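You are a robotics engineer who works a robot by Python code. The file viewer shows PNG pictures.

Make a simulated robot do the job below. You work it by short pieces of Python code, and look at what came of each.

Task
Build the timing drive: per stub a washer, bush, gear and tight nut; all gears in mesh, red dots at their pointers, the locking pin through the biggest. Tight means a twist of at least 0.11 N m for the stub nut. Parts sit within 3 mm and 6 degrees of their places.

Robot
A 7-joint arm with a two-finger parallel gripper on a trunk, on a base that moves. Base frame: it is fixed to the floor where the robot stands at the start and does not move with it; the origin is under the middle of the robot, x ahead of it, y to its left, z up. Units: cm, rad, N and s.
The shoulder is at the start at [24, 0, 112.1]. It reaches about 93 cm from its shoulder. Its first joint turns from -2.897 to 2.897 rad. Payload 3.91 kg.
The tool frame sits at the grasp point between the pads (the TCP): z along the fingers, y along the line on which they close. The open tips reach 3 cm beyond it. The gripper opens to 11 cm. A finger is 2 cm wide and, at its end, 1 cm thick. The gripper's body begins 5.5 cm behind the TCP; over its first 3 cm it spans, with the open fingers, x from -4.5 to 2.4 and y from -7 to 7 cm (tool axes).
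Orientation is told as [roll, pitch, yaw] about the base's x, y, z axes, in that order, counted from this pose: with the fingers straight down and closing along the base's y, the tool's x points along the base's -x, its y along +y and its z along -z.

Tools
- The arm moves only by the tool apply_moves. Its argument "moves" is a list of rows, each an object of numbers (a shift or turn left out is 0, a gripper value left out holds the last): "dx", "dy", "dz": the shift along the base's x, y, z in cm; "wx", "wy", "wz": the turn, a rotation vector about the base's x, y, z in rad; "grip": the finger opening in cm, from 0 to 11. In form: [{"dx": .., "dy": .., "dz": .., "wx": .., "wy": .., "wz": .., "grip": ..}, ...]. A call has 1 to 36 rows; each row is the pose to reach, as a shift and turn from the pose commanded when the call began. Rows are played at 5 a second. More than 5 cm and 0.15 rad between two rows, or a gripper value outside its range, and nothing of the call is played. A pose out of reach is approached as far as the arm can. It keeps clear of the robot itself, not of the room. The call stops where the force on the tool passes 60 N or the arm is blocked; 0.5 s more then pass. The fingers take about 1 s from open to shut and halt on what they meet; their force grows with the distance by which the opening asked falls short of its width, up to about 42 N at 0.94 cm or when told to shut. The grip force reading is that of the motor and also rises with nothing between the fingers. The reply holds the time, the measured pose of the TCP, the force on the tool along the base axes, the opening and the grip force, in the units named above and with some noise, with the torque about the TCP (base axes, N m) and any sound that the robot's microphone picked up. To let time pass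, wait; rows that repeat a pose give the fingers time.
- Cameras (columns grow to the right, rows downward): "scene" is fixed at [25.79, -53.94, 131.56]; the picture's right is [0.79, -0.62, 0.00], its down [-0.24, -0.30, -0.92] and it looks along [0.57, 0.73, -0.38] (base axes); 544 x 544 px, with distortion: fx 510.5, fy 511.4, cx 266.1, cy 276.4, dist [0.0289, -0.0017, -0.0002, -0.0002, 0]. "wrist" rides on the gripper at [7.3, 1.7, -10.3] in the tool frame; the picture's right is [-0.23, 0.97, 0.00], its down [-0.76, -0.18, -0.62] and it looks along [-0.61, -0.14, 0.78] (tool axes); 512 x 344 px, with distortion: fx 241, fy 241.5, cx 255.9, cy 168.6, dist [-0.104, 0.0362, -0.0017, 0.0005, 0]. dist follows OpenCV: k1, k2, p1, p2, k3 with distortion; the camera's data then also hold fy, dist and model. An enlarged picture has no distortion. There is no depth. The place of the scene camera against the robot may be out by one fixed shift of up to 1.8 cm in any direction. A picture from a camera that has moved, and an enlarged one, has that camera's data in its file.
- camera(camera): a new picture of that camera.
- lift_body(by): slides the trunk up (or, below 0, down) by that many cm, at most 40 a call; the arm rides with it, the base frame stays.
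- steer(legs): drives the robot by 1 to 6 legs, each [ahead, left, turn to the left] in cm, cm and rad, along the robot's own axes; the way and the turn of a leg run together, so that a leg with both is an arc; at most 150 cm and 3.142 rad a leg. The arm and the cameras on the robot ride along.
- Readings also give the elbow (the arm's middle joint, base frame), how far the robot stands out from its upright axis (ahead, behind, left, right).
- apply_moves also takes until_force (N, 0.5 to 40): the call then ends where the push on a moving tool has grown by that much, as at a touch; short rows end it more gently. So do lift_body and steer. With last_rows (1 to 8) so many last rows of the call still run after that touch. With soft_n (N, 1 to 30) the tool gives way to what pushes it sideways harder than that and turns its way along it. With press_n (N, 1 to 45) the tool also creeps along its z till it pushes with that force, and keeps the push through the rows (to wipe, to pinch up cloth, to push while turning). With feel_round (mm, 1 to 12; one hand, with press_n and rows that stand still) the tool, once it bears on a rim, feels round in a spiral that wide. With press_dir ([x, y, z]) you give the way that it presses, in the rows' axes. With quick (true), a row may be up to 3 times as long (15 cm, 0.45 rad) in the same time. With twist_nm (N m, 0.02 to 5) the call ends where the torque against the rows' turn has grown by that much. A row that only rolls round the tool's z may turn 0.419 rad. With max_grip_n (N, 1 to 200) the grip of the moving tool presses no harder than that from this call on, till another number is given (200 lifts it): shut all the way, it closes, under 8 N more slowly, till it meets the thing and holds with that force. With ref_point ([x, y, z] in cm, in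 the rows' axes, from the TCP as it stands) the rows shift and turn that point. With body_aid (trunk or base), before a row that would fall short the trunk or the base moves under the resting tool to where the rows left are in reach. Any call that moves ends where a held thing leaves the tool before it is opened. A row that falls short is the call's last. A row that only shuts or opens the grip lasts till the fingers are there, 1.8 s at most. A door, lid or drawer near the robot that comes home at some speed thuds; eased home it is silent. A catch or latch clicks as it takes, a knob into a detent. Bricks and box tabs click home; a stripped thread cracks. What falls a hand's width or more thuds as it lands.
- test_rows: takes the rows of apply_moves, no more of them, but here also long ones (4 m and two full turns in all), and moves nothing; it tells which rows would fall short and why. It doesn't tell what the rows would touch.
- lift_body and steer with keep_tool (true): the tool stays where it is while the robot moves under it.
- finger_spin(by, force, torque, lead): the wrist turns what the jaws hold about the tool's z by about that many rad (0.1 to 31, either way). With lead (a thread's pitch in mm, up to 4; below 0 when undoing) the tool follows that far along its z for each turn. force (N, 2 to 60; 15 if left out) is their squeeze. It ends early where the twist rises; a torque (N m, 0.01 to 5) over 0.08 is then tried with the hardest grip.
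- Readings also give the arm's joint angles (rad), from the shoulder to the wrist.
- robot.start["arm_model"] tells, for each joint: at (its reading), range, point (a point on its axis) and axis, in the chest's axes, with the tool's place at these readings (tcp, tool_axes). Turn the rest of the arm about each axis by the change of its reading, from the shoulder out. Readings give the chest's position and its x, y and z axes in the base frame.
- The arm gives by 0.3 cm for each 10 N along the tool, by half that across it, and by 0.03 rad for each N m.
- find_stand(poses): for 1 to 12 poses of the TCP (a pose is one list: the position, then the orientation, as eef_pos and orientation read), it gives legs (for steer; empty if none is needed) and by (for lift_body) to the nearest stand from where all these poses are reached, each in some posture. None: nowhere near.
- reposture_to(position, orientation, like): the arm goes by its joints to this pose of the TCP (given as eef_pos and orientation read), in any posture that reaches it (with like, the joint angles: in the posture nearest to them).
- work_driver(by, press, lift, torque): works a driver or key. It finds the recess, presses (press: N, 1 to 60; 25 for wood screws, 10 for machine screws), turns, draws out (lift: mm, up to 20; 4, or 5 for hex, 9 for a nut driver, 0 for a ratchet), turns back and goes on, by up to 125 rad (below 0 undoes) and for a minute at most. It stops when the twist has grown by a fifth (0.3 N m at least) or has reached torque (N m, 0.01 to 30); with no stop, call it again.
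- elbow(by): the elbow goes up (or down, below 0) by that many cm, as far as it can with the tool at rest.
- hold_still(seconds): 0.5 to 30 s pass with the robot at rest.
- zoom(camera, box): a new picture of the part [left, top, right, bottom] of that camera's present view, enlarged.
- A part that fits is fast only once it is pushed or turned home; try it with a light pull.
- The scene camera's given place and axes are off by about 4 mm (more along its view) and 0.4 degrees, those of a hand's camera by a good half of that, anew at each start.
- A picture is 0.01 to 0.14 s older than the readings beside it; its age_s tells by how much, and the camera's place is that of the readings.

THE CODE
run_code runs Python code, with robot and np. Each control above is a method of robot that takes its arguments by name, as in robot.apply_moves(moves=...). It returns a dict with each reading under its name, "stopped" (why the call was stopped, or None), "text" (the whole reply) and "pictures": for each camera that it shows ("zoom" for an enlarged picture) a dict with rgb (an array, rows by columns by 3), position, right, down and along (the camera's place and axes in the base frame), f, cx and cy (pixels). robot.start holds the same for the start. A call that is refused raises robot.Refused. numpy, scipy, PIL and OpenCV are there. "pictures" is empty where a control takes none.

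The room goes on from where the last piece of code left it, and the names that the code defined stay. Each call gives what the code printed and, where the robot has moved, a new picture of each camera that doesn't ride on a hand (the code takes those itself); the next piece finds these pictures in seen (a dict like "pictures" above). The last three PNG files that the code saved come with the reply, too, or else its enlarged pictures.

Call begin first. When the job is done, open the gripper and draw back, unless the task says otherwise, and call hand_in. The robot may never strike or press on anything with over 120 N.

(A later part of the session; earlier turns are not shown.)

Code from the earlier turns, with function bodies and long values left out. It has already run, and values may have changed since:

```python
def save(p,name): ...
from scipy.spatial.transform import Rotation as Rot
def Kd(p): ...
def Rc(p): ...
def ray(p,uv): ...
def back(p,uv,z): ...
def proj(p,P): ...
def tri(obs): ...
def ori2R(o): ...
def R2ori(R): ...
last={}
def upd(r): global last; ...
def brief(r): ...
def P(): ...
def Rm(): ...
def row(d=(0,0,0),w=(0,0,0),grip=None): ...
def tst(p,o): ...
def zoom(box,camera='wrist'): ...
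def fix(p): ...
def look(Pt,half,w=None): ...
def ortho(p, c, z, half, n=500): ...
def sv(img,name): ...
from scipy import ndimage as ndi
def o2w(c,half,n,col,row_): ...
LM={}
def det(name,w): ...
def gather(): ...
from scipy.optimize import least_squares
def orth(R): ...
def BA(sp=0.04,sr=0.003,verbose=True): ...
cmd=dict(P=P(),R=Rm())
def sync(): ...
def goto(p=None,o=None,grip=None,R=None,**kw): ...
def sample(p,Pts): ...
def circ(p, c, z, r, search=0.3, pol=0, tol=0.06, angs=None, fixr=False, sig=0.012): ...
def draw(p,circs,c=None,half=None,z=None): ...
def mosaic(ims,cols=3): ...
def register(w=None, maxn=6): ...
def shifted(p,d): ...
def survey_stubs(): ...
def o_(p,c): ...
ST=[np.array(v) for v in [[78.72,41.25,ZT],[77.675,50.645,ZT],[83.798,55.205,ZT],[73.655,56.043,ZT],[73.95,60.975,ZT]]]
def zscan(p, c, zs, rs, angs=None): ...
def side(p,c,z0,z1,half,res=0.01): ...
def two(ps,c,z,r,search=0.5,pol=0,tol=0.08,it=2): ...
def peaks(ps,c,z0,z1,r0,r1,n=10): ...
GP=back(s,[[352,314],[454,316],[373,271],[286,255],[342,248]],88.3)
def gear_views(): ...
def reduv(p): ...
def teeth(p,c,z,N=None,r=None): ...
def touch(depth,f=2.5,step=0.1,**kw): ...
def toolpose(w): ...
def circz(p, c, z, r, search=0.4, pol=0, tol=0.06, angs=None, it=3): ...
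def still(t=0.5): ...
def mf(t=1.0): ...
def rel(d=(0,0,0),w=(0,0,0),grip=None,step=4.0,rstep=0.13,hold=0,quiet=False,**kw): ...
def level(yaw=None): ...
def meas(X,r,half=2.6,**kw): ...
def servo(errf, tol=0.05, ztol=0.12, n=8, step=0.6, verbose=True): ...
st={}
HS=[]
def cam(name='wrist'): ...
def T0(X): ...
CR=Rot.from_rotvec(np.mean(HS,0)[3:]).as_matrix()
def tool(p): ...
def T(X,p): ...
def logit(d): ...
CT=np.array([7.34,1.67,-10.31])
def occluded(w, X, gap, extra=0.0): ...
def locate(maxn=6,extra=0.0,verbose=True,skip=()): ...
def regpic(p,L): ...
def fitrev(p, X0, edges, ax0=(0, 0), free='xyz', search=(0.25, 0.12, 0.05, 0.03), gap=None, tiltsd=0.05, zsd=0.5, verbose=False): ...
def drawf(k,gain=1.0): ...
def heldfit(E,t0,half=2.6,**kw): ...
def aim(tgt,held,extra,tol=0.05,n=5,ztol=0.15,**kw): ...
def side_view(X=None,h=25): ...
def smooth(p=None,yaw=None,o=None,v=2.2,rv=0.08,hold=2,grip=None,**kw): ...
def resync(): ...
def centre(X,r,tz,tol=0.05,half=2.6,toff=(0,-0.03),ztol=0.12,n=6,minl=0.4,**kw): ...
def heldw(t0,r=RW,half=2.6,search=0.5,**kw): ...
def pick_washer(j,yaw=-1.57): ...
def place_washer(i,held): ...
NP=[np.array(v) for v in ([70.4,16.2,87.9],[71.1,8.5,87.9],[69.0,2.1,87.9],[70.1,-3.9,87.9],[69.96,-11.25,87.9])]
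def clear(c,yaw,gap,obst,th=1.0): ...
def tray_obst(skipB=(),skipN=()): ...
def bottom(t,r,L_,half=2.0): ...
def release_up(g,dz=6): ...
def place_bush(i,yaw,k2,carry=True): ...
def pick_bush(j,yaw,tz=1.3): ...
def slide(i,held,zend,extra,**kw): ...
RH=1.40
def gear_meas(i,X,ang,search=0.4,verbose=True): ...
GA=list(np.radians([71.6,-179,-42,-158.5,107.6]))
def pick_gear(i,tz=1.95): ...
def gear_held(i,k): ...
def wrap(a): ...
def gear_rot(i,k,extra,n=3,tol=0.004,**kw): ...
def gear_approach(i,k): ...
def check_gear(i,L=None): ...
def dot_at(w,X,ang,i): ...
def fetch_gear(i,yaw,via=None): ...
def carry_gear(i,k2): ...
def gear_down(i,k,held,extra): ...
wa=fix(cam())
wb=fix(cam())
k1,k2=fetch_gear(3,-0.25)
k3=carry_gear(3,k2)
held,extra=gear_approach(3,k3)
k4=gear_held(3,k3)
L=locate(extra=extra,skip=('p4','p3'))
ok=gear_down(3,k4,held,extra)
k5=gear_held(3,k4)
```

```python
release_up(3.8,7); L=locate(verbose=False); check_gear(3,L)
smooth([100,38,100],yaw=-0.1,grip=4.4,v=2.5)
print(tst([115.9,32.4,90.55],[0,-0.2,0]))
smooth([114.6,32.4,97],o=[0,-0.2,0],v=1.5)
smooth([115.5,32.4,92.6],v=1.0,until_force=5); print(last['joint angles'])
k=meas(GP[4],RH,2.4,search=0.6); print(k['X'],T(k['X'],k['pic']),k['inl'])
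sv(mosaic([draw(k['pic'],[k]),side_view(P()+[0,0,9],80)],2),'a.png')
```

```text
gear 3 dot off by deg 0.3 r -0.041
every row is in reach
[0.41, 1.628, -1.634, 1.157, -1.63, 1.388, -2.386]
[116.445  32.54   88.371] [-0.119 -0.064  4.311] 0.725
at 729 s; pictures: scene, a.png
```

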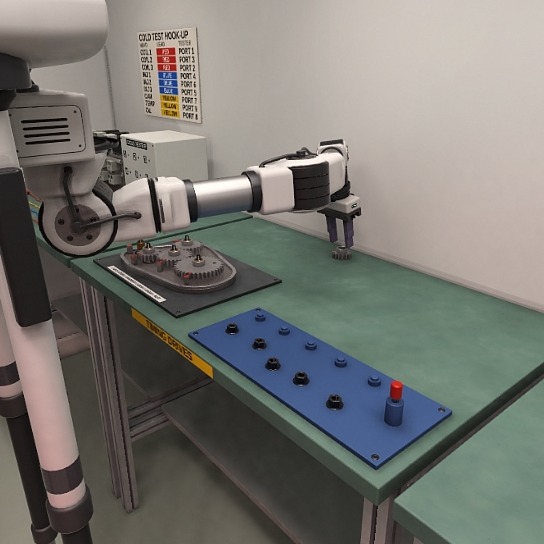

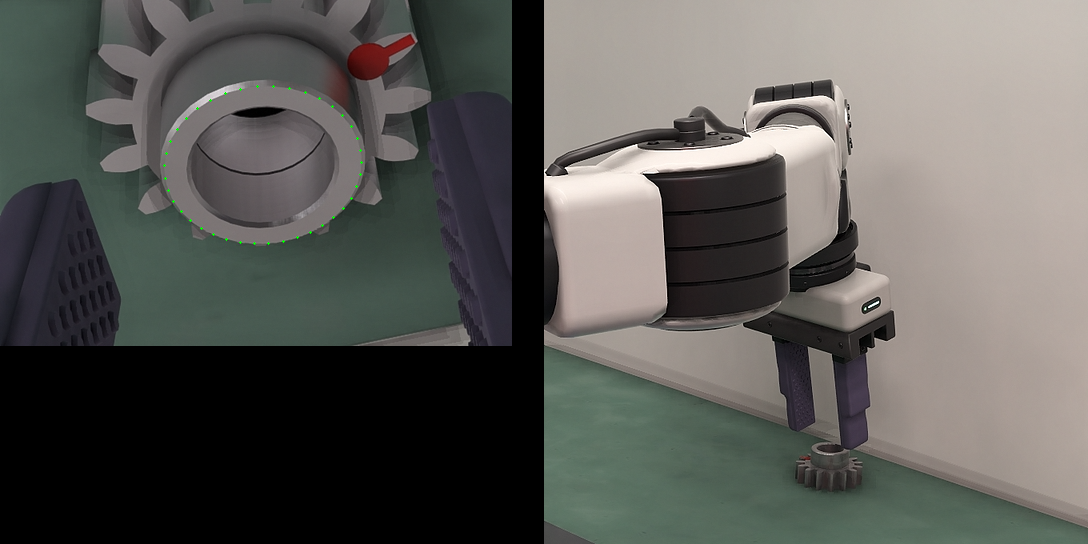

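```python
r=rel(Rm()@[0,0,1.9],step=0.3,until_force=4); assert not r['stopped']
k=centre(k['X'],RH,2.16,half=2.4,tol=0.06,ztol=0.08,search=0.3,toff=(-0.09,-0.03))
f0=mf(); r=rel(grip=0,hold=5); brief(r); z0=cmd['P'][2]
rel([-0.3,0,1.0],step=0.25); print(mf()-f0)
smooth(cmd['P']+[-13.7,0,0.5],v=1.0)
r=rel([0,0,-1.8],step=0.1,until_force=3,quiet=True); brief(r)
rel(grip=4.4,hold=4); smooth(cmd['P']+[-1,0,7],v=1.2); resync()
GP[4]=np.array([102.45,32.5,88.45])
smooth([GP[4][0],GP[4][1],97],yaw=-1.26,v=1.5)
k=gear_meas(4,GP[4],GA[4],0.7); GP[4]=k['X']; GA[4]=k['ang']
sv(mosaic([draw(k['pic'],[k]),k['zd']['rgb']],2),'a.png')
```

```text
err [ 0.043  0.016 -0.213]
   err [-0.012 -0.056 -0.017]
t 734.1 pos [115.93, 32.52, 90.55] ori [0.001, -0.201, 0.001] F [0.0, -0.4, 0.9] T [-0.03, -0.04, 0.0] gap 2.81 gf 41.8 stop None
[ 0.22  0.03 -1.68]
t 743.9 pos [101.98, 32.44, 90.56] ori [0.001, -0.201, 0.001] F [0.2, 0.5, -0.1] T [0.06, -0.01, -0.01] gap 2.81 gf 42.1 stop stopped in row 18: the force on the tool changed by as much as was asked; the commanded pose now lies on the row's line, as far along as the tool got
   gear [102.413  32.466  88.456] tool [-0.021 -0.207  8.697] inl 0.91 dot (np.float64(108.11), np.float64(1.817))
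at 751 s; pictures: scene, a.png
```

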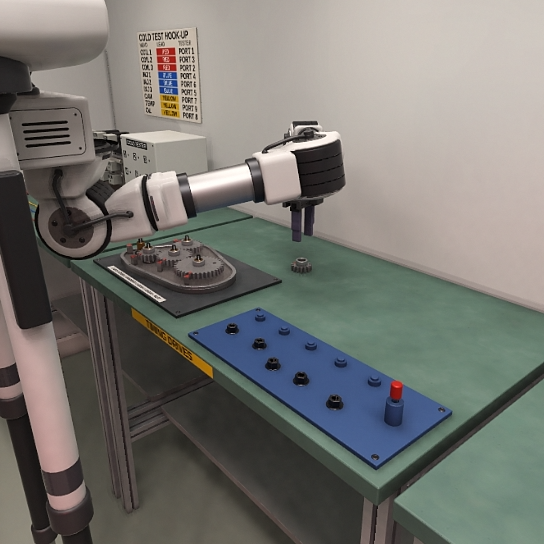

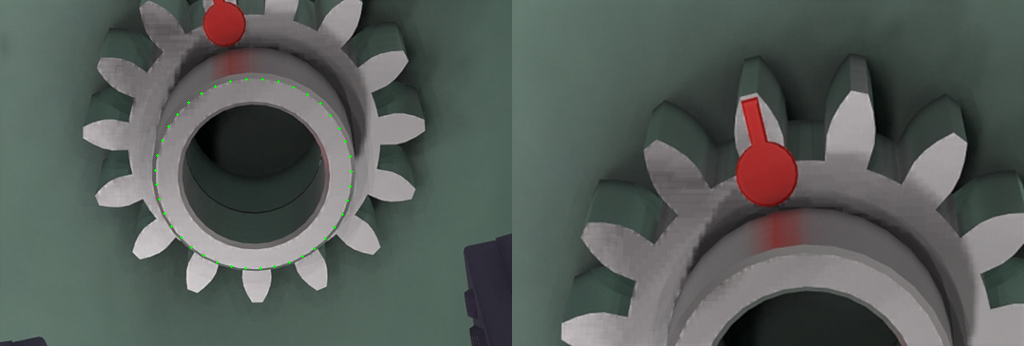

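```python
k1,k2=fetch_gear(4,-1.26)
k3=carry_gear(4,k2)
assert np.linalg.norm(k3['t']-k2['t'])<0.15
held,extra=gear_approach(4,k3)
k4=gear_held(4,k3); print(st['L']['n'])
sv(mosaic([draw(k4['pic'],[k4]),cam()['rgb'],side_view(h=35)]),'a.png')
```

```text
[0.595, 1.693, -1.649, 1.592, -1.454, 1.492, -0.901] [79.36, 4.69, 115.85]
   err [-0.085 -0.119 -0.12 ]
   err [ 0.046  0.066 -0.004]
   err [ 0.038  0.06  -0.21 ]
   err [ 0.033 -0.041 -0.027]
   err [-0.014  0.021 -0.032]
t 760.5 pos [102.39, 32.35, 90.46] ori [0.001, -0.004, -1.254] F [-0.9, -0.1, -0.9] T [0.02, 0.03, 0.01] gap 2.81 gf 42.2 stop None
   gear [102.469  32.496  88.386] tool [ 0.035 -0.038  1.976] inl 0.77 dot (np.float64(107.98), np.float64(1.816))
weight [-0.13 -0.07 -1.27]
   gear [102.227  32.539  97.386] tool [ 0.024 -0.04   1.997] inl 0.87 dot (np.float64(108.05), np.float64(1.82))
[ 1.857 -0.037  3.158] [ 1.848 -0.04   3.181]
[-0.021, 1.836, -1.552, 1.899, -1.311, 1.508, -0.12]
   gear [73.856 61.011 97.475] tool [ 0.039 -0.037  1.97 ] inl 0.85 dot (np.float64(116.3), np.float64(1.816))
[ 1.86  -0.032  3.152]
   rot err [ 0.005 -0.001  0.008] n 6 1.4
   rot err [ 0.005 -0.001 -0.001] n 6 1.2
   rot err [-0.009 -0.003  0.002] n 6 1.1
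   err [-0.03  -0.005 -0.347]
   err [-0.03  -0.018  0.016]
   rot err [-0.003  0.004  0.004] n 6 1.8
   err [-0.023  0.03  -0.045]
   err [ 0.045 -0.031  0.011]
   err [ 0.049 -0.031  0.01 ]
   err [ 0.048 -0.03   0.011]
   err [ 0.05  -0.032  0.009]
   err [-0.034  0.026 -0.047]
   gear [73.919 60.982 94.275] tool [ 0.031 -0.038  1.981] inl 0.88 dot (np.float64(116.71), np.float64(1.821))
6
at 781 s; pictures: scene, a.png
```

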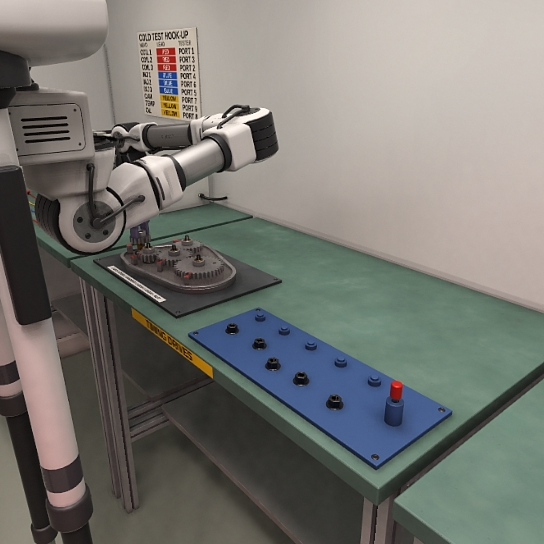

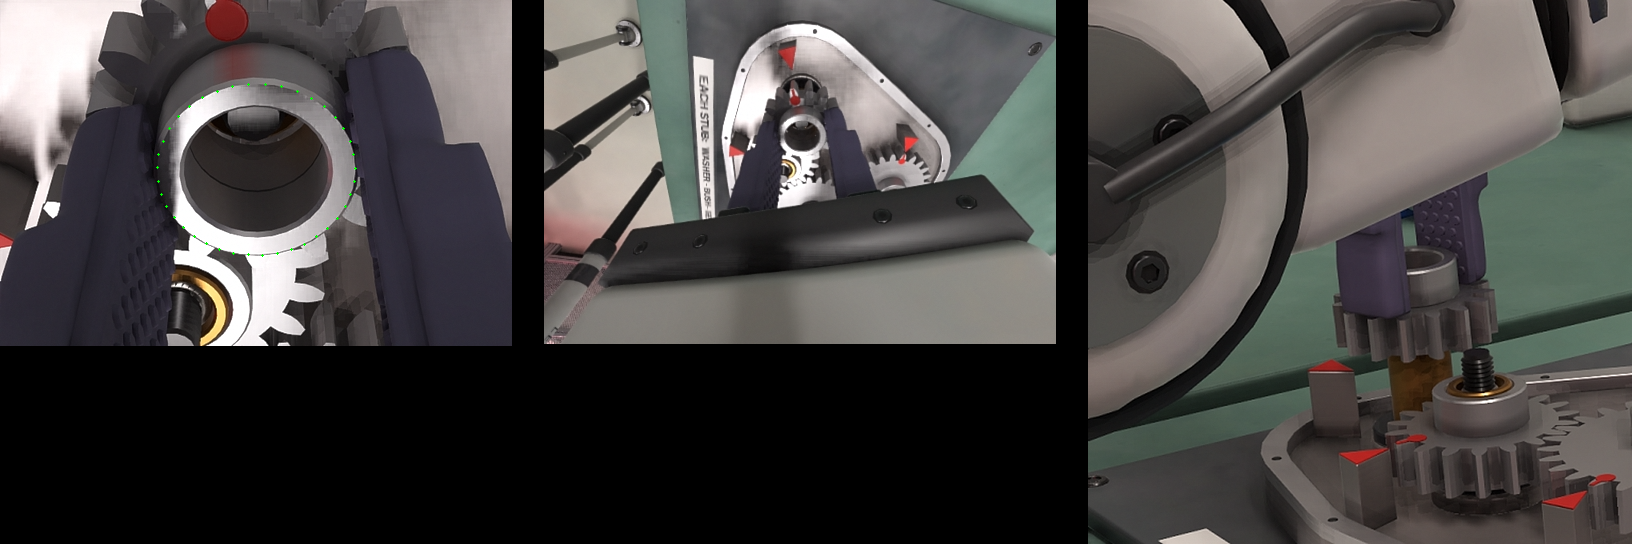

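```python
ok=gear_down(4,k4,held,extra); print(ok); sv(cam()['rgb'],'c.png')
assert ok
release_up(3.8,7)
def overview(name='a.png'):
    smooth([80,51,104],o=[0,0.35,0],grip=11,v=2)
    L=locate(); 
    for i in range(5): check_gear(i,L)
    z=regpic(fix(zoom([125,0,425,200])),L); sv(ortho(z,[78,51],90.2,16,1000),name); return L
L=overview()
```

```text
on bush [ 0.058 -0.064 90.641] F [-0.09  0.24  0.16] ang -0.08194532619328758
   down [ 0.039 -0.065 89.087] F [0.27 0.41 2.34] ang -0.09276167542304589 True
True
   loc ['p1', 'p3', 's6', 's5', 's10', 'p0'] shift [-0.041  0.005 -0.007] rot [ 0.477 -0.194 -0.5  ] maxres 0.4
   gear 0 dot off by deg 0.57 r 0.079
   gear 1 dot off by deg -0.7 r 0.036
   gear 2 dot off by deg -1.66 r 0.089
   gear 3 dot off by deg -2.58 r 0.04
   no dot 4
at 799 s; pictures: scene, c.png, a.png
```

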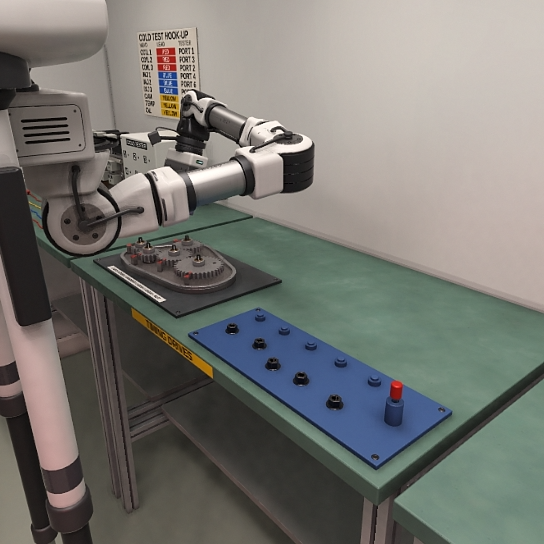

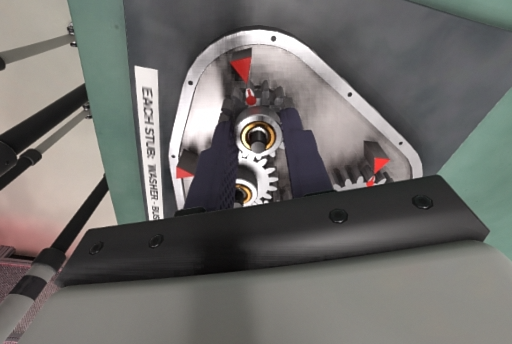

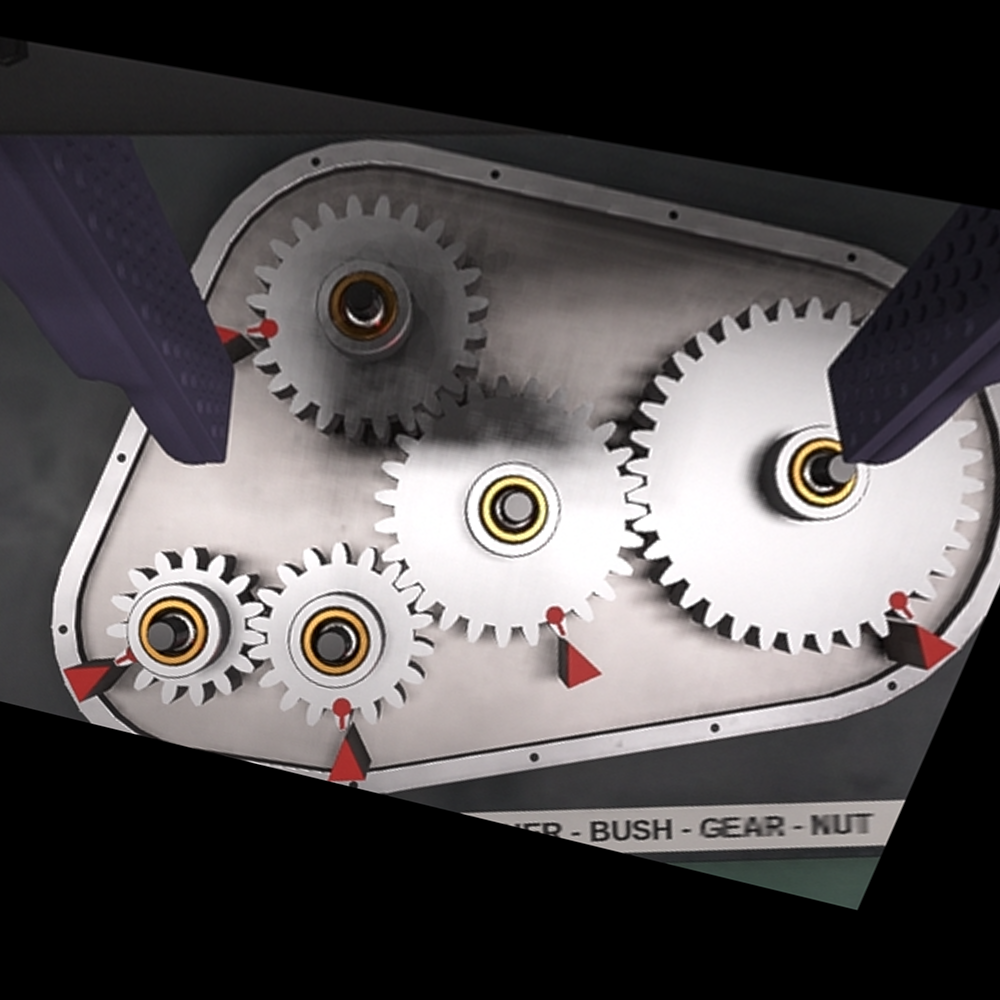

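```python
smooth([85,51,101],o=[0,0,0],grip=3,v=2)
r=upd(robot.steer(legs=[[-7,0,0]])); resync(); print(r['robot x, y, heading'])
smooth([78,51,100],yaw=0.6)
AX=[]
for y in (0.6,-0.4,-1.4,-2.4,-3.4,-4.2,-3.0,-1.9,-0.9,0.1):
    smooth(yaw=y); L=locate(verbose=False,maxn=7); AX.append((L['P'],L['R'])); print(y,L['P'],R2ori(L['R']),L['n'],round(L['res'],1),last['joint angles'])
A=np.concatenate([np.c_[R[:2,:2],-np.eye(2)] for p,R in AX]); b=np.concatenate([-(p+3*R[:,2])[:2] for p,R in AX])
sol=np.linalg.lstsq(A,b,rcond=None)[0]; print('axis in tool at z=3',sol,(A@sol-b).std())
b=np.concatenate([-(R[:,2])[:2] for p,R in AX]); sol2=np.linalg.lstsq(A,b,rcond=None)[0]; print('axis dir',sol2*1000,(A@sol2-b).std())
sv(cam()['rgb'],'a.png'); print(len(HS),np.mean(HS,0))
```

```text
[17.35, 22.01, -0.002]
0.6 [ 78.01   50.996 100.011] [ 0.002 -0.     0.6  ] 7 1.4 [0.288, 1.688, -1.429, 1.894, -1.415, 1.665, -2.122]
-0.4 [78.    51.011 99.946] [-0.002 -0.002 -0.402] 7 0.4 [0.293, 1.751, -1.477, 1.894, -1.372, 1.604, -1.129]
-1.4 [78.01  50.996 99.982] [-0.002 -0.003 -1.399] 5 0.5 [0.297, 1.815, -1.522, 1.89, -1.323, 1.543, -0.148]
-2.4 [78.018 50.959 99.947] [ 0.    -0.    -2.399] 7 0.6 [0.3, 1.908, -1.59, 1.892, -1.255, 1.45, 0.826]
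-3.4 [77.993 51.018 99.966] [-0.001 -0.     2.884] 7 0.5 [0.3, 1.895, -1.578, 1.892, -1.264, 1.463, 1.831]
-4.2 [77.984 50.945 99.961] [-0.004  0.001  2.08 ] 7 0.8 [0.302, 1.913, -1.593, 1.895, -1.255, 1.442, 2.628]
-3.0 [78.002 50.921 99.99 ] [-0.002 -0.002 -3.001] 7 0.5 [0.3, 1.805, -1.517, 1.894, -1.33, 1.546, 1.454]
-1.9 [ 78.037  50.97  100.031] [-0.002 -0.    -1.901] 5 0.6 [0.291, 1.733, -1.457, 1.888, -1.379, 1.627, 0.37]
-0.9 [78.004 51.014 99.955] [-0.001 -0.001 -0.902] 7 0.6 [0.284, 1.686, -1.426, 1.892, -1.415, 1.674, -0.618]
0.1 [ 77.985  51.048 100.013] [ 0.001 -0.001  0.1  ] 7 0.5 [0.278, 1.641, -1.388, 1.892, -1.447, 1.721, -1.614]
axis in tool at z=3 [-0.    -0.023 78.    50.988] 0.021195793917554842
axis dir [0.872 1.041 0.303 0.135] 0.0013671466573911733
267 [  7.352   1.697 -10.299  -0.478  -0.603   1.723]
at 833 s; pictures: scene, a.png
```

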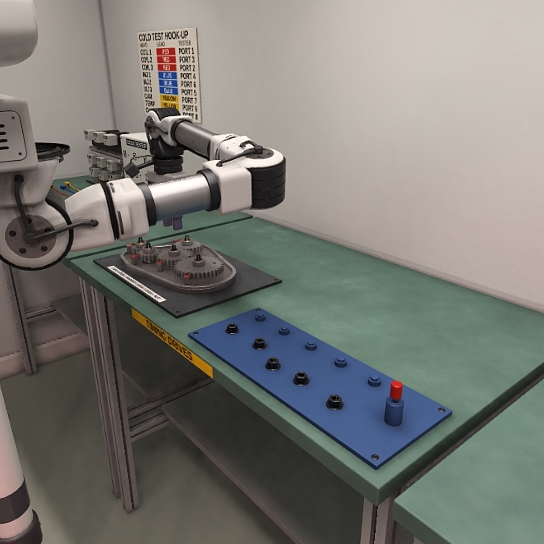

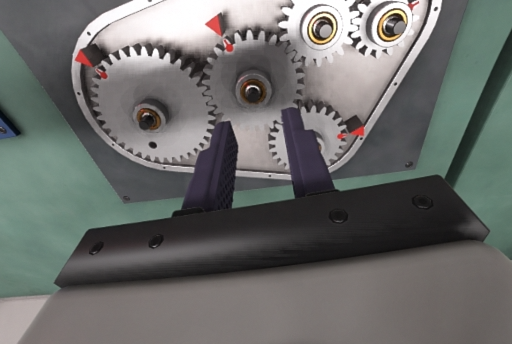

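```python
smooth([NP[0][0],NP[0][1],99],yaw=-1.57,grip=3.4,v=2.5); smooth([NP[0][0],NP[0][1],92.5],v=1.5); print(last['joint angles'])
zn1=look(NP[0]-[0,0,0.6],2.0)
smooth([NP[0][0],NP[0][1]-6.5,93.5],v=1.5); zn2=look(NP[0]-[0,0,0.6],2.0)
smooth([NP[0][0],NP[0][1]+4,92],v=1.5); zn3=look(NP[0]-[0,0,0.6],2.0)
k=circ(zn2,NP[0],86.9,1.28,search=0.7,tol=0.06); print(k['c'],k['r'],k['inl'])
X,ks=two([zn1,zn2,zn3],k['c'],86.9,1.28,search=0.3,tol=0.05)
peaks([zn1,zn2,zn3],X,86.3,88.5,0.4,1.5,14)
sv(mosaic([draw(z,[k]) for z,k in zip([zn1,zn2,zn3],ks)]+[ortho(zn2,X,87.95,1.7,340),side(zn3,X,86,89.4,2),side_view(X+[0,0,0.5],12)[100:446,:512]]),'a.png')
```

```text
[1.433, 1.574, -1.525, 2.487, -1.536, 1.597, -0.518]
[70.719 16.195 86.9  ] 1.2715036472943437 0.6
[70.672 16.202 86.829] [0.02, 0.04, 0.05] [np.float64(1.286), np.float64(1.283), np.float64(1.27)] [0.66, 0.58, 0.64]
[(87.88, 0.53, 1.0), (86.82, 1.3, 0.89), (87.88, 0.86, 0.84), (86.9, 0.52, 0.71), (86.88, 1.25, 0.7), (87.04, 0.44, 0.69), (87.0, 0.4, 0.64), (87.04, 1.21, 0.63), (87.08, 0.96, 0.63), (87.22, 0.4, 0.63), (87.02, 0.92, 0.62), (87.6, 0.4, 0.61), (87.46, 0.88, 0.61), (86.54, 0.73, 0.61)]
at 843 s; pictures: scene, a.png
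```

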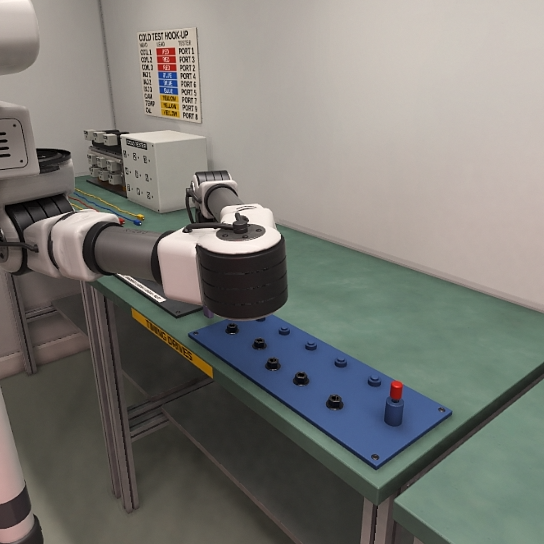

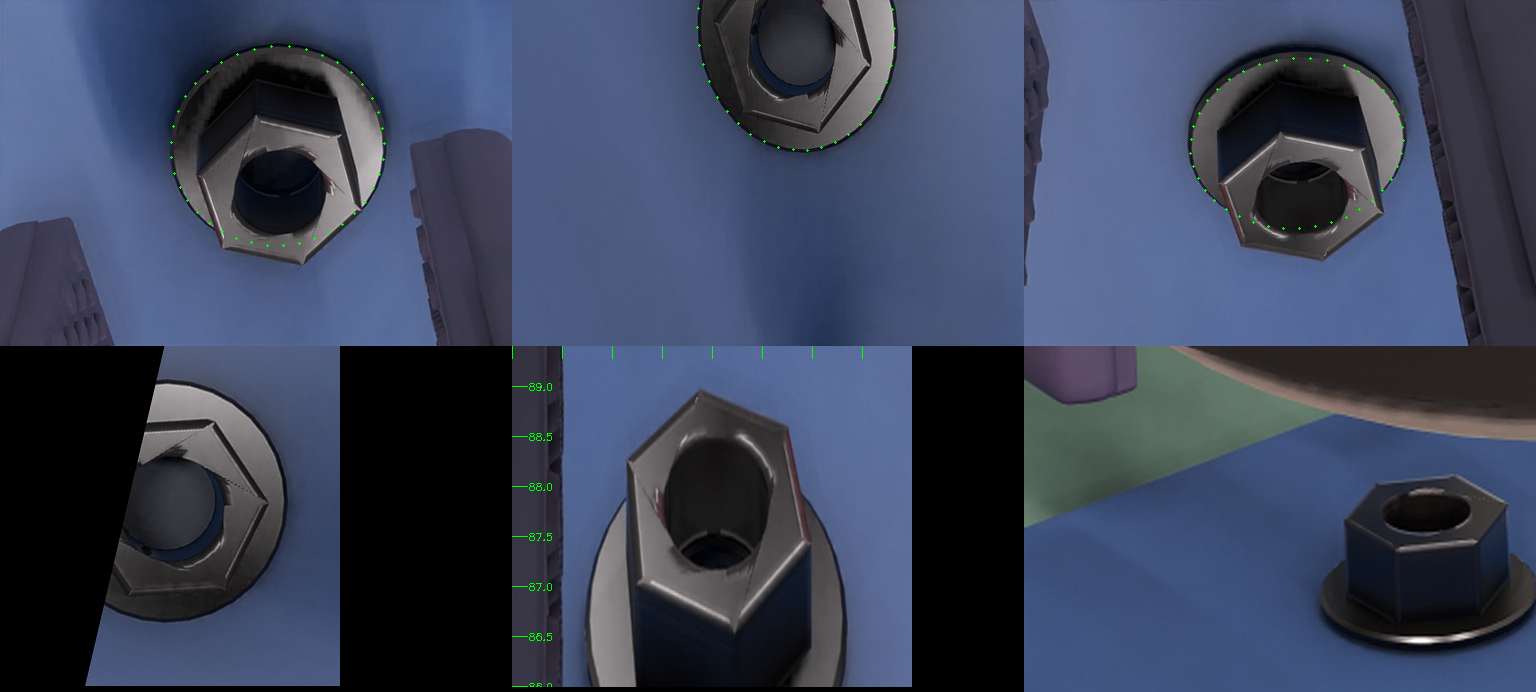

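```python
def nutpts(a0):
    Q=[];N=[]
    for j in range(6):
        n=np.array([np.cos(j*np.pi/3),np.sin(j*np.pi/3)]); t=np.array([-n[1],n[0]])
        for s_ in np.linspace(-0.38,0.38,12): Q.append(np.r_[0.84*n+s_*t,-0.015,1]); N.append(n)
    for a in a0+np.linspace(-1.9,1.9,70):
        n=np.array([np.cos(a),np.sin(a)]); Q.append(np.r_[1.295*n,-1.06-0.05*max(0,np.cos(a-a0)),0]); N.append(n)
    return np.array(Q),np.array(N)
def nutfit(p,X0,th0=None,search=0.4,zsd=0.1,gap=None):
    img=np.log(np.asarray(p['rgb']).astype(np.float32)+12)
    v=p['position'][:2]-np.array(X0[:2]); a0=np.arctan2(v[1],v[0]); Q,N=nutpts(a0)
    def pts(x,dn=0.0,dt=0.0):
        c,s_=np.cos(x[3]),np.sin(x[3]); Rz=np.array([[c,-s_],[s_,c]]); q=Q[:,:2]+dn*N+dt*np.c_[-N[:,1],N[:,0]]
        q=np.where(Q[:,3:4]>0,q@Rz.T,q); return np.c_[q+x[:2],Q[:,2]+x[2]]
    gy=ndi.gaussian_filter(img,(1.5,1.5,0),order=(1,0,0)); gx=ndi.gaussian_filter(img,(1.5,1.5,0),order=(0,1,0))
    def nrm(x):
        uv=proj(p,pts(x)); tg=proj(p,pts(x,0,0.01))-uv; n=np.c_[tg[:,1],-tg[:,0]]; return uv,n/np.linalg.norm(n,axis=1)[:,None]
    x=np.r_[X0,0 if th0 is None else th0]
    if gap is not None:
        o=T(p['position'],p); keep=[]
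        for t in T(pts(x),p):
            zs_=np.linspace(-5,min(t[2],3.0),14); q=o+(t-o)*((zs_-o[2])/(t[2]-o[2]))[:,None]
            keep.append(not np.any((np.abs(q[:,0])<1.1)&(np.abs(q[:,1])>gap/2-0.15)))
        keep=np.array(keep); Q=Q[keep]; N=N[keep]
    best=(-1,None); o=np.arange(-search,search+1e-6,0.03); OO=np.stack(np.meshgrid(o,o,indexing='ij'),-1).reshape(-1,2)
    for th in (np.radians(np.arange(-30,30,3.)) if th0 is None else [th0]):
        xx=np.r_[X0,th]; uv,n=nrm(xx); Jx=(proj(p,pts(xx+[.1,0,0,0]))-uv)*10; Jy=(proj(p,pts(xx+[0,.1,0,0]))-uv)*10
        U=uv[None]+OO[:,0,None,None]*Jx[None]+OO[:,1,None,None]*Jy[None]
        ii=np.clip(np.round(U[...,1]).astype(int),0,img.shape[0]-1); jj=np.clip(np.round(U[...,0]).astype(int),0,img.shape[1]-1)
        g=gx[ii,jj]*n[None,:,0,None]+gy[ii,jj]*n[None,:,1,None]; sc=np.sqrt(np.sqrt((g*g).mean(-1))).mean(1)
        if sc.max()>best[0]: best=(sc.max(),xx+np.r_[OO[sc.argmax()],0,0])
    x=best[1]; im=ndi.gaussian_filter(img,(0.9,0.9,0)); scl=p['f']/((x[:3]-p['position'])@p['along'])
    for s_ in (0.06,0.04,0.03):
        uv,n=nrm(x); t=np.arange(-s_*scl-0.5,s_*scl+0.51,0.25); U=uv[:,None,:]+t[None,:,None]*n[:,None,:]
        I=np.stack([ndi.map_coordinates(im[...,c],[U[...,1],U[...,0]],order=1,mode='nearest') for c in range(3)],-1)
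        g=np.sqrt((np.gradient(I,axis=1)**2).mean(-1)); j=g.argmax(1); ok=(j>0)&(j<len(t)-1)&(g.max(1)>0.004); E=U[np.arange(len(Q)),j]
        f=lambda x:np.r_[((proj(p,pts(x))-E)*n).sum(1)[ok],(x[2]-X0[2])/zsd*3]
        x=least_squares(f,x,loss='cauchy',f_scale=1.5).x
    e=f(x)[:-1]
    return dict(X=x[:3],th=x[3],inl=float((np.abs(e)<2).sum()/len(Q)),uv=proj(p,pts(x)),pic=p,t=T(x[:3],p))
ks=[nutfit(z,np.r_[X[:2],87.88]) for z in (zn1,zn3)]
for k in ks: print(k['X'],np.degrees(k['th']),k['inl'])
def nut_yaw(th,pref):
    # fingers close along yaw+90 deg, which must be a flat's normal
    y=th-np.pi/2; return y+np.round((pref-y)/(np.pi/3))*np.pi/3
def nut_centre(X,th,tz,tol,ztol=0.1,n=6):
    st['X']=np.array(X,float)
    def f():
        z=look(st['X']-[0,0,0.5],2.0); k=nutfit(z,st['X'],th,search=0.3,zsd=0.3); st['k']=k; assert k['inl']>0.45,k['inl']
        st['X']=k['X']; return Rm()@(k['t']-np.array([0,-0.03,tz]))
    servo(f,tol,ztol,n=n); return st['k']
k=ks[0]; y=nut_yaw(k['th'],-1.4); print(y)
smooth([k['X'][0],k['X'][1],91.8],yaw=y,v=1.5)
k=nut_centre(k['X'],k['th'],3.8,0.1,0.3); print(k['X'],np.degrees(k['th']),k['inl'])
sv(mosaic([drawf(q) for q in ks+[k]]),'a.png')
```

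```text
[70.636 16.092 87.62 ] 5.1171007655666285 0.7253521126760564
[70.599 16.116 87.759] 5.003112359997012 0.7676056338028169
-1.4814860702794364
   err [ 0.056 -0.031 -0.369]
   err [-0.067 -0.007  0.029]
[70.645 16.144 87.66 ] 3.568376700874179 0.8873239436619719
at 845 s; pictures: scene, a.png
```

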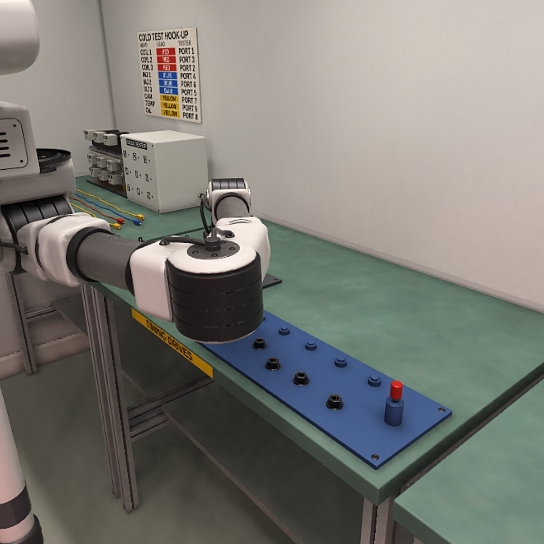

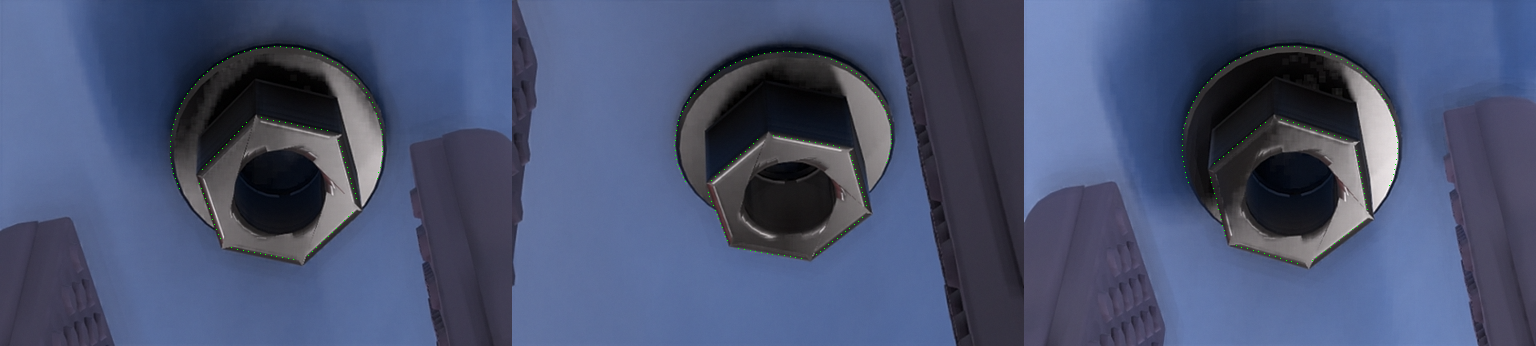

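```python
_nutpts=nutpts
def nutpts(a0):
    Q,N=_nutpts(a0); Q[:,:2]*=0.987; return Q,N
def nut_centre(X,th,tz,tol,ztol=0.1,n=6):
    st['X']=np.array(X,float)
    def f():
        z=look(st['X']-[0,0,0.5],2.0); k=nutfit(z,np.r_[st['X'][:2],87.88],th,search=0.3,zsd=0.1); st['k']=k; assert k['inl']>0.45,k['inl']
        st['X']=k['X']; print('      ',k['X'],round(np.degrees(k['th']),1),round(k['inl'],2)); return Rm()@(k['t']-np.array([0,-0.03,tz]))
    servo(f,tol,ztol,n=n); return st['k']
def nut_held(t0,half=2.0):
    w=fix(cam()); Pp,R=tool(w); X=Pp+R@np.array(t0); z=look(X-[0,0,0.5],half,w)
    k=nutfit(z,X,np.arctan2(R[1,1],R[0,1]),search=0.2,zsd=0.1,gap=last['finger_gap']); print('   held',k['t'],'hex',round(np.degrees(k['th']-np.arctan2(R[1,1],R[0,1])),1),'inl',round(k['inl'],2),'gap',last['finger_gap']); return k
def nut_grip(k):
    r=rel([0,0,-(k['t'][2]-2.12)+0.3],step=0.3,until_force=4); assert not r['stopped']
    k=nut_centre(k['X'],k['th'],2.12,0.03,0.07,n=7)
    r=rel(grip=0,hold=5,max_grip_n=30); brief(r)
    k1=nut_held(k['t']); rel([0,0,1.0],step=0.25); smooth([cmd['P'][0],cmd['P'][1],99],v=1.3); k2=nut_held(k1['t']); return k1,k2
k=nut_centre(k['X'],k['th'],3.8,0.1,0.3)
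k1,k2=nut_grip(k)
smooth([ST[0][0],ST[0][1],99],yaw=0.0,v=1.3); k3=nut_held(k2['t']); print(last['joint angles'])
sv(mosaic([drawf(q) for q in (k1,k2,k3)]),'a.png')
```

```text
[70.661 16.239 87.836] 3.9 0.88
   err [-0.051  0.088  0.205]
       [70.598 16.22  87.85 ] 3.6 0.82
   err [ 0.015 -0.075  0.042]
       [70.536 16.119 87.796] 3.2 0.85
   err [-0.059 -0.045 -0.298]
       [70.668 16.114 87.862] 3.6 0.84
   err [-0.001  0.039  0.017]
       [70.663 16.115 87.855] 3.7 0.8
   err [0.005 0.039 0.01 ]
       [70.49  16.098 87.978] 3.5 0.85
   err [ 0.022 -0.1    0.022]
       [70.703 16.078 87.857] 3.3 0.82
   err [0.003 0.042 0.019]
t 852.6 pos [70.63, 16.05, 90.05] ori [-0.001, 0.0, -1.482] F [-0.7, -0.6, 1.4] T [-0.03, -0.01, 0.0] gap 1.67 gf 26.9 stop None
   held [ 0.069 -0.065  2.096] hex -3.6 inl 0.92 gap 1.67
   held [-0.1   -0.057  2.298] hex -2.4 inl 0.85 gap 1.67
   held [-0.103 -0.058  2.313] hex -3.0 inl 1.0 gap 1.67
[0.56, 1.679, -1.386, 2.051, -1.386, 1.681, -1.628]
at 860 s; pictures: scene, a.png
```

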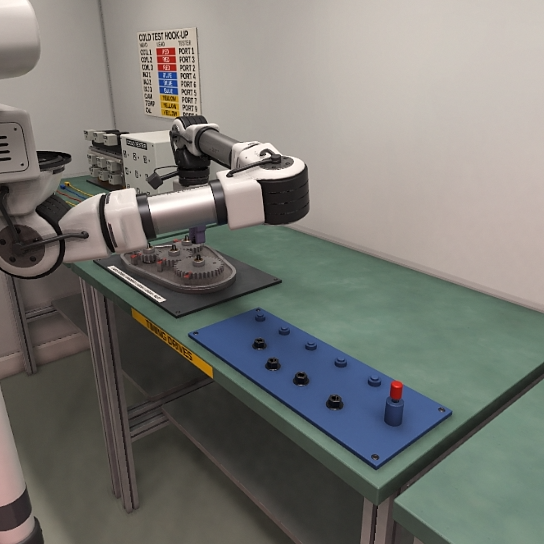

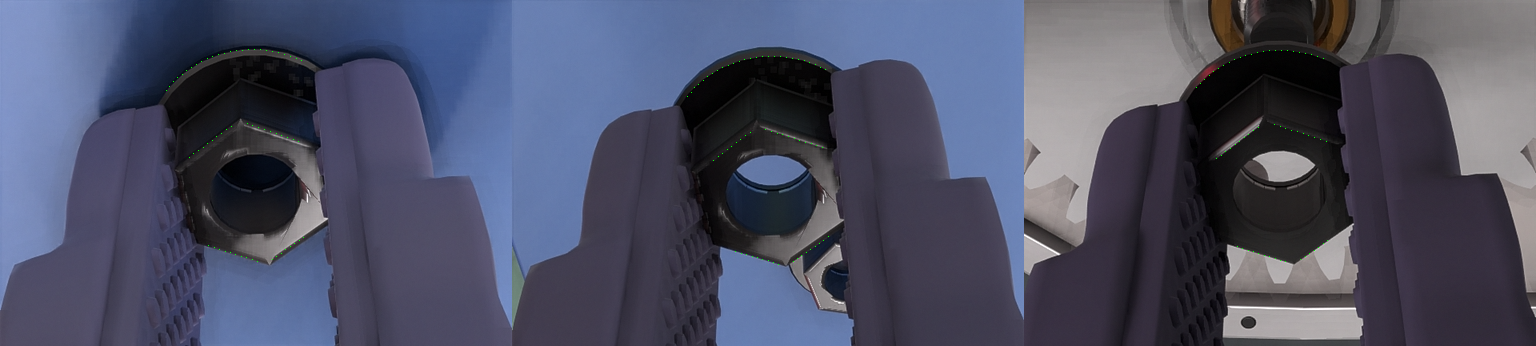

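```python
def lvl(extra,n=3,tol=0.004):
    for _ in range(n):
        L=locate(extra=extra,verbose=False); o=R2ori(L['R']); w=Rot.from_matrix(ori2R([0,0,o[2]])@L['R'].T).as_rotvec(); print('   tilt',w[:2],L['n'],round(L['res'],1))
        if np.abs(w).max()<tol: break
        rel(w=w,hold=2)
held=np.array([0.02,-0.03,3.31])
smooth([ST[0][0],ST[0][1],93.3+held[2]],v=1.0); lvl(1.5)
aim(np.r_[ST[0][:2],92.95],held,1.5,tol=0.03,n=6)
f0=mf()
r=rel([0,0,-0.9],step=0.06,until_force=3); brief(r); print(mf()-f0)
L=locate(extra=1.5); print(L['P']+L['R']@held-np.r_[ST[0][:2],0])
sv(mosaic([look(P()-[0,0,2.7],2.0)['rgb'],side_view(h=14)],2),'a.png')
```

```text
tilt [-0.003 -0.002] 2 0.4
   err [ 0.093  0.023 -0.289]
Traceback (most recent call last):
  File "code37", line 7, in aim
    return servo(f,tol,ztol,n=n)
  File "code31", line 7, in servo
    e=errf();
  File "code37", line 5, in f
    L=locate(extra=extra,verbose=False,**kw); st['L']=L
  File "code34", line 25, in locate
    assert len(ob)>=2,ob
           ^^^^^^^^^^
AssertionError: [('p0', array([ 0.1  , -0.325, -0.94 ]))]
at 862 s; pictures: scene, 2622_zoom.png, 2623_zoom.png, 2626_zoom.png
```

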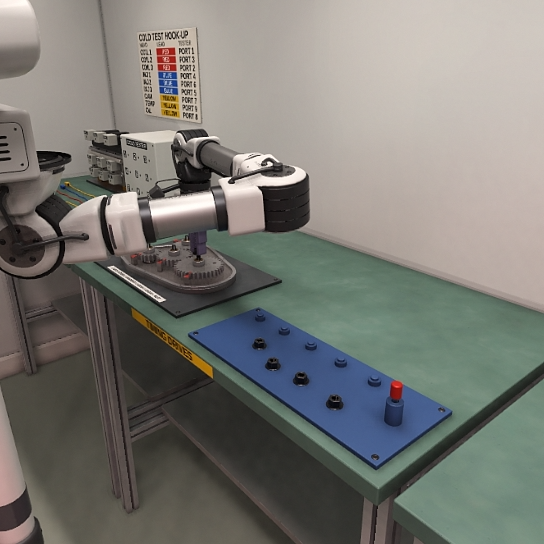

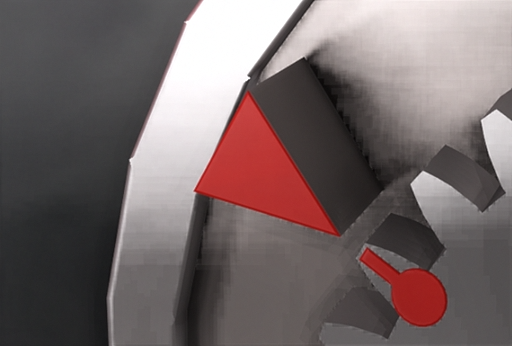

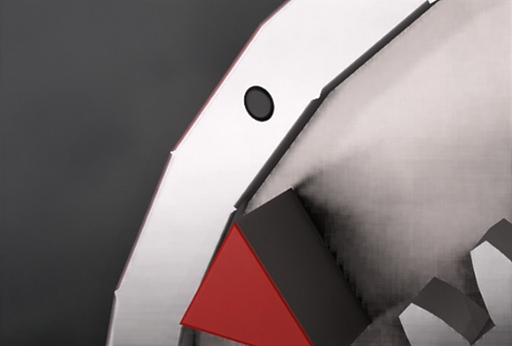

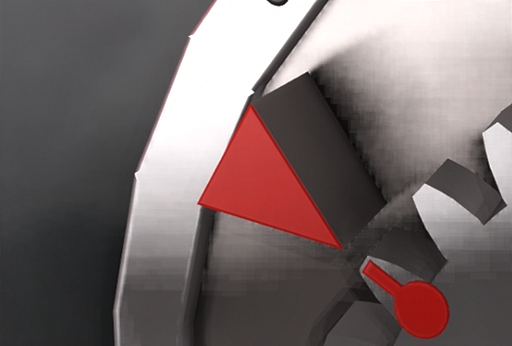

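```python
def nvis(Pt,yaw,gap,extra):
    R=ori2R([0,0,yaw]); Rcam=R@CR
    raw=dict(position=np.array(Pt)+R@CT,right=Rcam[:,0],down=Rcam[:,1],along=Rcam[:,2],f=241.,fy=241.5,cx=255.9,cy=168.6,dist=np.array([-0.104,0.0362,-0.0017,0.0005,0]))
    w=fix(raw); c=[n for n in LM if not occluded(w,LM[n],gap,extra)]
    return [n for n in c if (LM[n]-w['position'])@w['along']>5 and 12<proj(w,LM[n])[0]<500 and 12<proj(w,LM[n])[1]<235]
for i in range(5): print(i,[(round(float(y),1),len(nvis(np.r_[ST[i][:2],96.1],y,1.67,1.5))) for y in np.arange(-3.0,1.1,0.4)])
smooth(cmd['P']+[0,0,0.5]); smooth(yaw=-1.2); L=locate(extra=1.5); sv(L['w']['rgb'],'a.png')
```

```text
0 [(-3.0, 7), (-2.6, 4), (-2.2, 6), (-1.8, 4), (-1.4, 5), (-1.0, 6), (-0.6, 4), (-0.2, 5), (0.2, 2), (0.6, 3), (1.0, 6)]
1 [(-3.0, 8), (-2.6, 8), (-2.2, 6), (-1.8, 6), (-1.4, 7), (-1.0, 6), (-0.6, 8), (-0.2, 6), (0.2, 8), (0.6, 8), (1.0, 7)]
2 [(-3.0, 7), (-2.6, 8), (-2.2, 10), (-1.8, 11), (-1.4, 9), (-1.0, 8), (-0.6, 7), (-0.2, 3), (0.2, 4), (0.6, 7), (1.0, 6)]
3 [(-3.0, 8), (-2.6, 5), (-2.2, 3), (-1.8, 5), (-1.4, 6), (-1.0, 7), (-0.6, 8), (-0.2, 10), (0.2, 12), (0.6, 8), (1.0, 9)]
4 [(-3.0, 8), (-2.6, 4), (-2.2, 5), (-1.8, 7), (-1.4, 7), (-1.0, 8), (-0.6, 10), (-0.2, 11), (0.2, 9), (0.6, 8), (1.0, 5)]
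   loc ['s5', 'p0', 's2', 's4', 's3'] shift [ 0.018 -0.059  0.017] rot [0.495 0.008 0.636] maxres 0.3
at 867 s; pictures: scene, a.png
```

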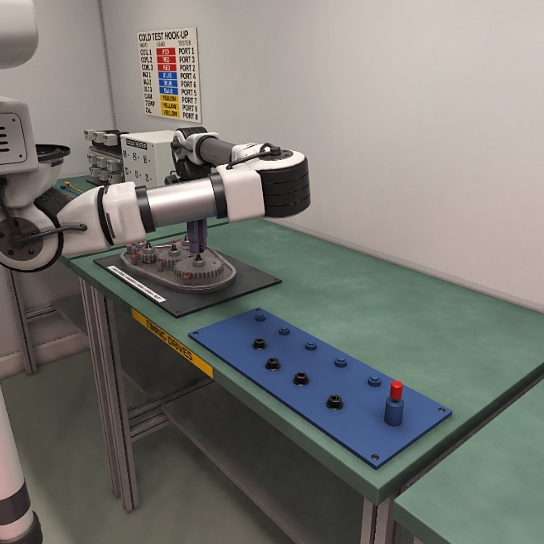

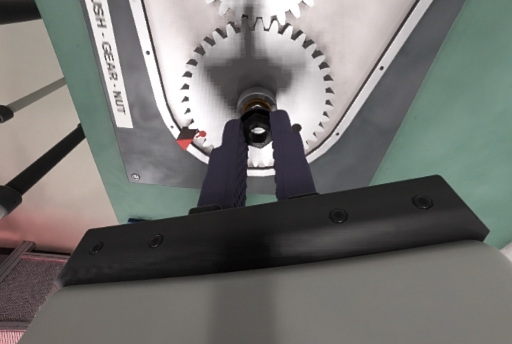

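```python
lvl(1.5)
aim(np.r_[ST[0][:2],92.95],held,1.5,tol=0.03,n=6)
f0=mf()
r=rel([0,0,-0.9],step=0.06,until_force=3); brief(r); print(mf()-f0)
L=locate(extra=1.5); print(L['P']+L['R']@held-np.r_[ST[0][:2],0])
sv(mosaic([look(P()-[0,0,2.7],2.0)['rgb'],side_view(h=14)],2),'a.png')
```

```text
tilt [-0.001 -0.002] 5 0.3
   err [-0.062 -0.023 -0.489]
   err [ 0.031 -0.09  -0.074]
   err [ 0.01   0.057 -0.064]
   err [-0.042 -0.025  0.046]
   err [ 0.018  0.055 -0.053]
   err [-0.041 -0.035 -0.038]
STOPPED stopped in row 15: the force on the tool changed by as much as was asked; the commanded pose now lies on the r
t 875.1 pos [78.83, 41.23, 95.41] ori [-0.001, 0.0, -1.198] F [-0.7, -0.2, 0.1] T [-0.02, -0.01, -0.03] gap 1.66 gf 26.8 stop stopped in row 15: the force on the tool changed by as much as was asked; the commanded pose now lies on the row's line, as far along as the tool got
[0.25 0.33 0.4 ]
   loc ['s5', 'p0', 's2', 's4', 's3'] shift [ 0.021 -0.036  0.126] rot [ 0.395 -0.124 -1.061] maxres 0.1
[ 0.    -0.074 92.233]
at 876 s; pictures: scene, a.png
```

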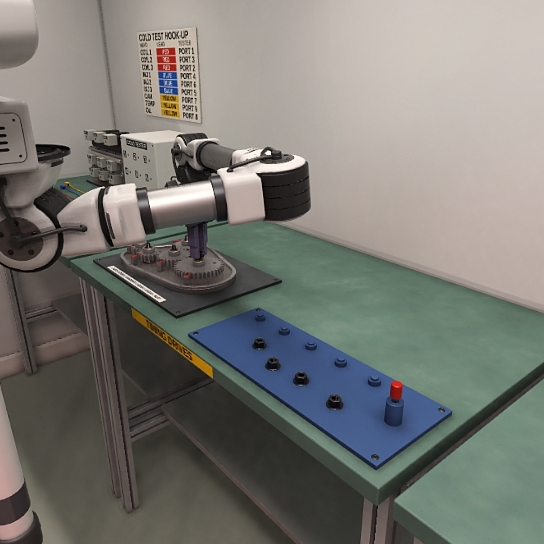

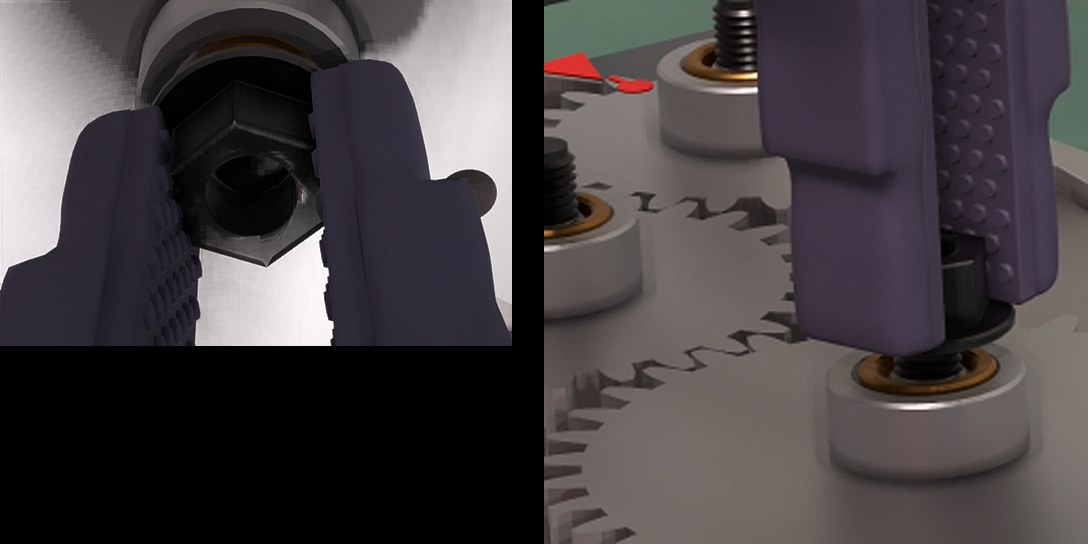

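```python
rel([0,0.03,-0.06],hold=2); print(mf()-f0)
r=upd(robot.finger_spin(by=6.3,force=15,torque=0.15,lead=1.5)); print(r['text']); resync()
L=locate(extra=1.5); print(L['P']-np.r_[ST[0][:2],0],R2ori(L['R']))
sv(mosaic([look(P()-[0,0,2.7],2.0)['rgb'],side_view(h=14)],2),'a.png')
```

```text
[-0.1  -3.63  3.13]
time_s: 895.1
eef_pos: [78.82, 41.32, 95.36]
orientation: [0.005, 0.0, 1.937]
ft_force: [0.1, -0.7, 0.1]
mean force: [0.19, -0.26, -0.06]
ft_torque: [0.02, 0.03, -0.02]
finger_gap: 2.67
gripper_force: 0.0
joint angles: [0.548, 2.039, -1.73, 2.072, -1.213, 1.223, 2.625]
elbow: [70.7, 7.72, 126.99]
trunk travel left (down, up): [-62.7, 5.5]
robot x, y, heading: [17.31, 22.01, -0.002]
stands out: [67.8, 34.0, 34.0, 34.0]
chest position: [31.03, 21.89, 111.35]
chest axes: [[1.0, -0.0017, 0.0], [0.0017, 1.0, 0.0], [0.0, 0.0, 1.0]]
fingers rolled: 6.283
strokes: 3
   loc ['p0', 's3', 's2', 's5', 's1'] shift [-0.032 -0.068  0.086] rot [-1.263  1.197 -1.611] maxres 0.9
[-0.034  0.055 95.395] [0.003 0.001 1.936]
at 895 s; pictures: scene, a.png
```

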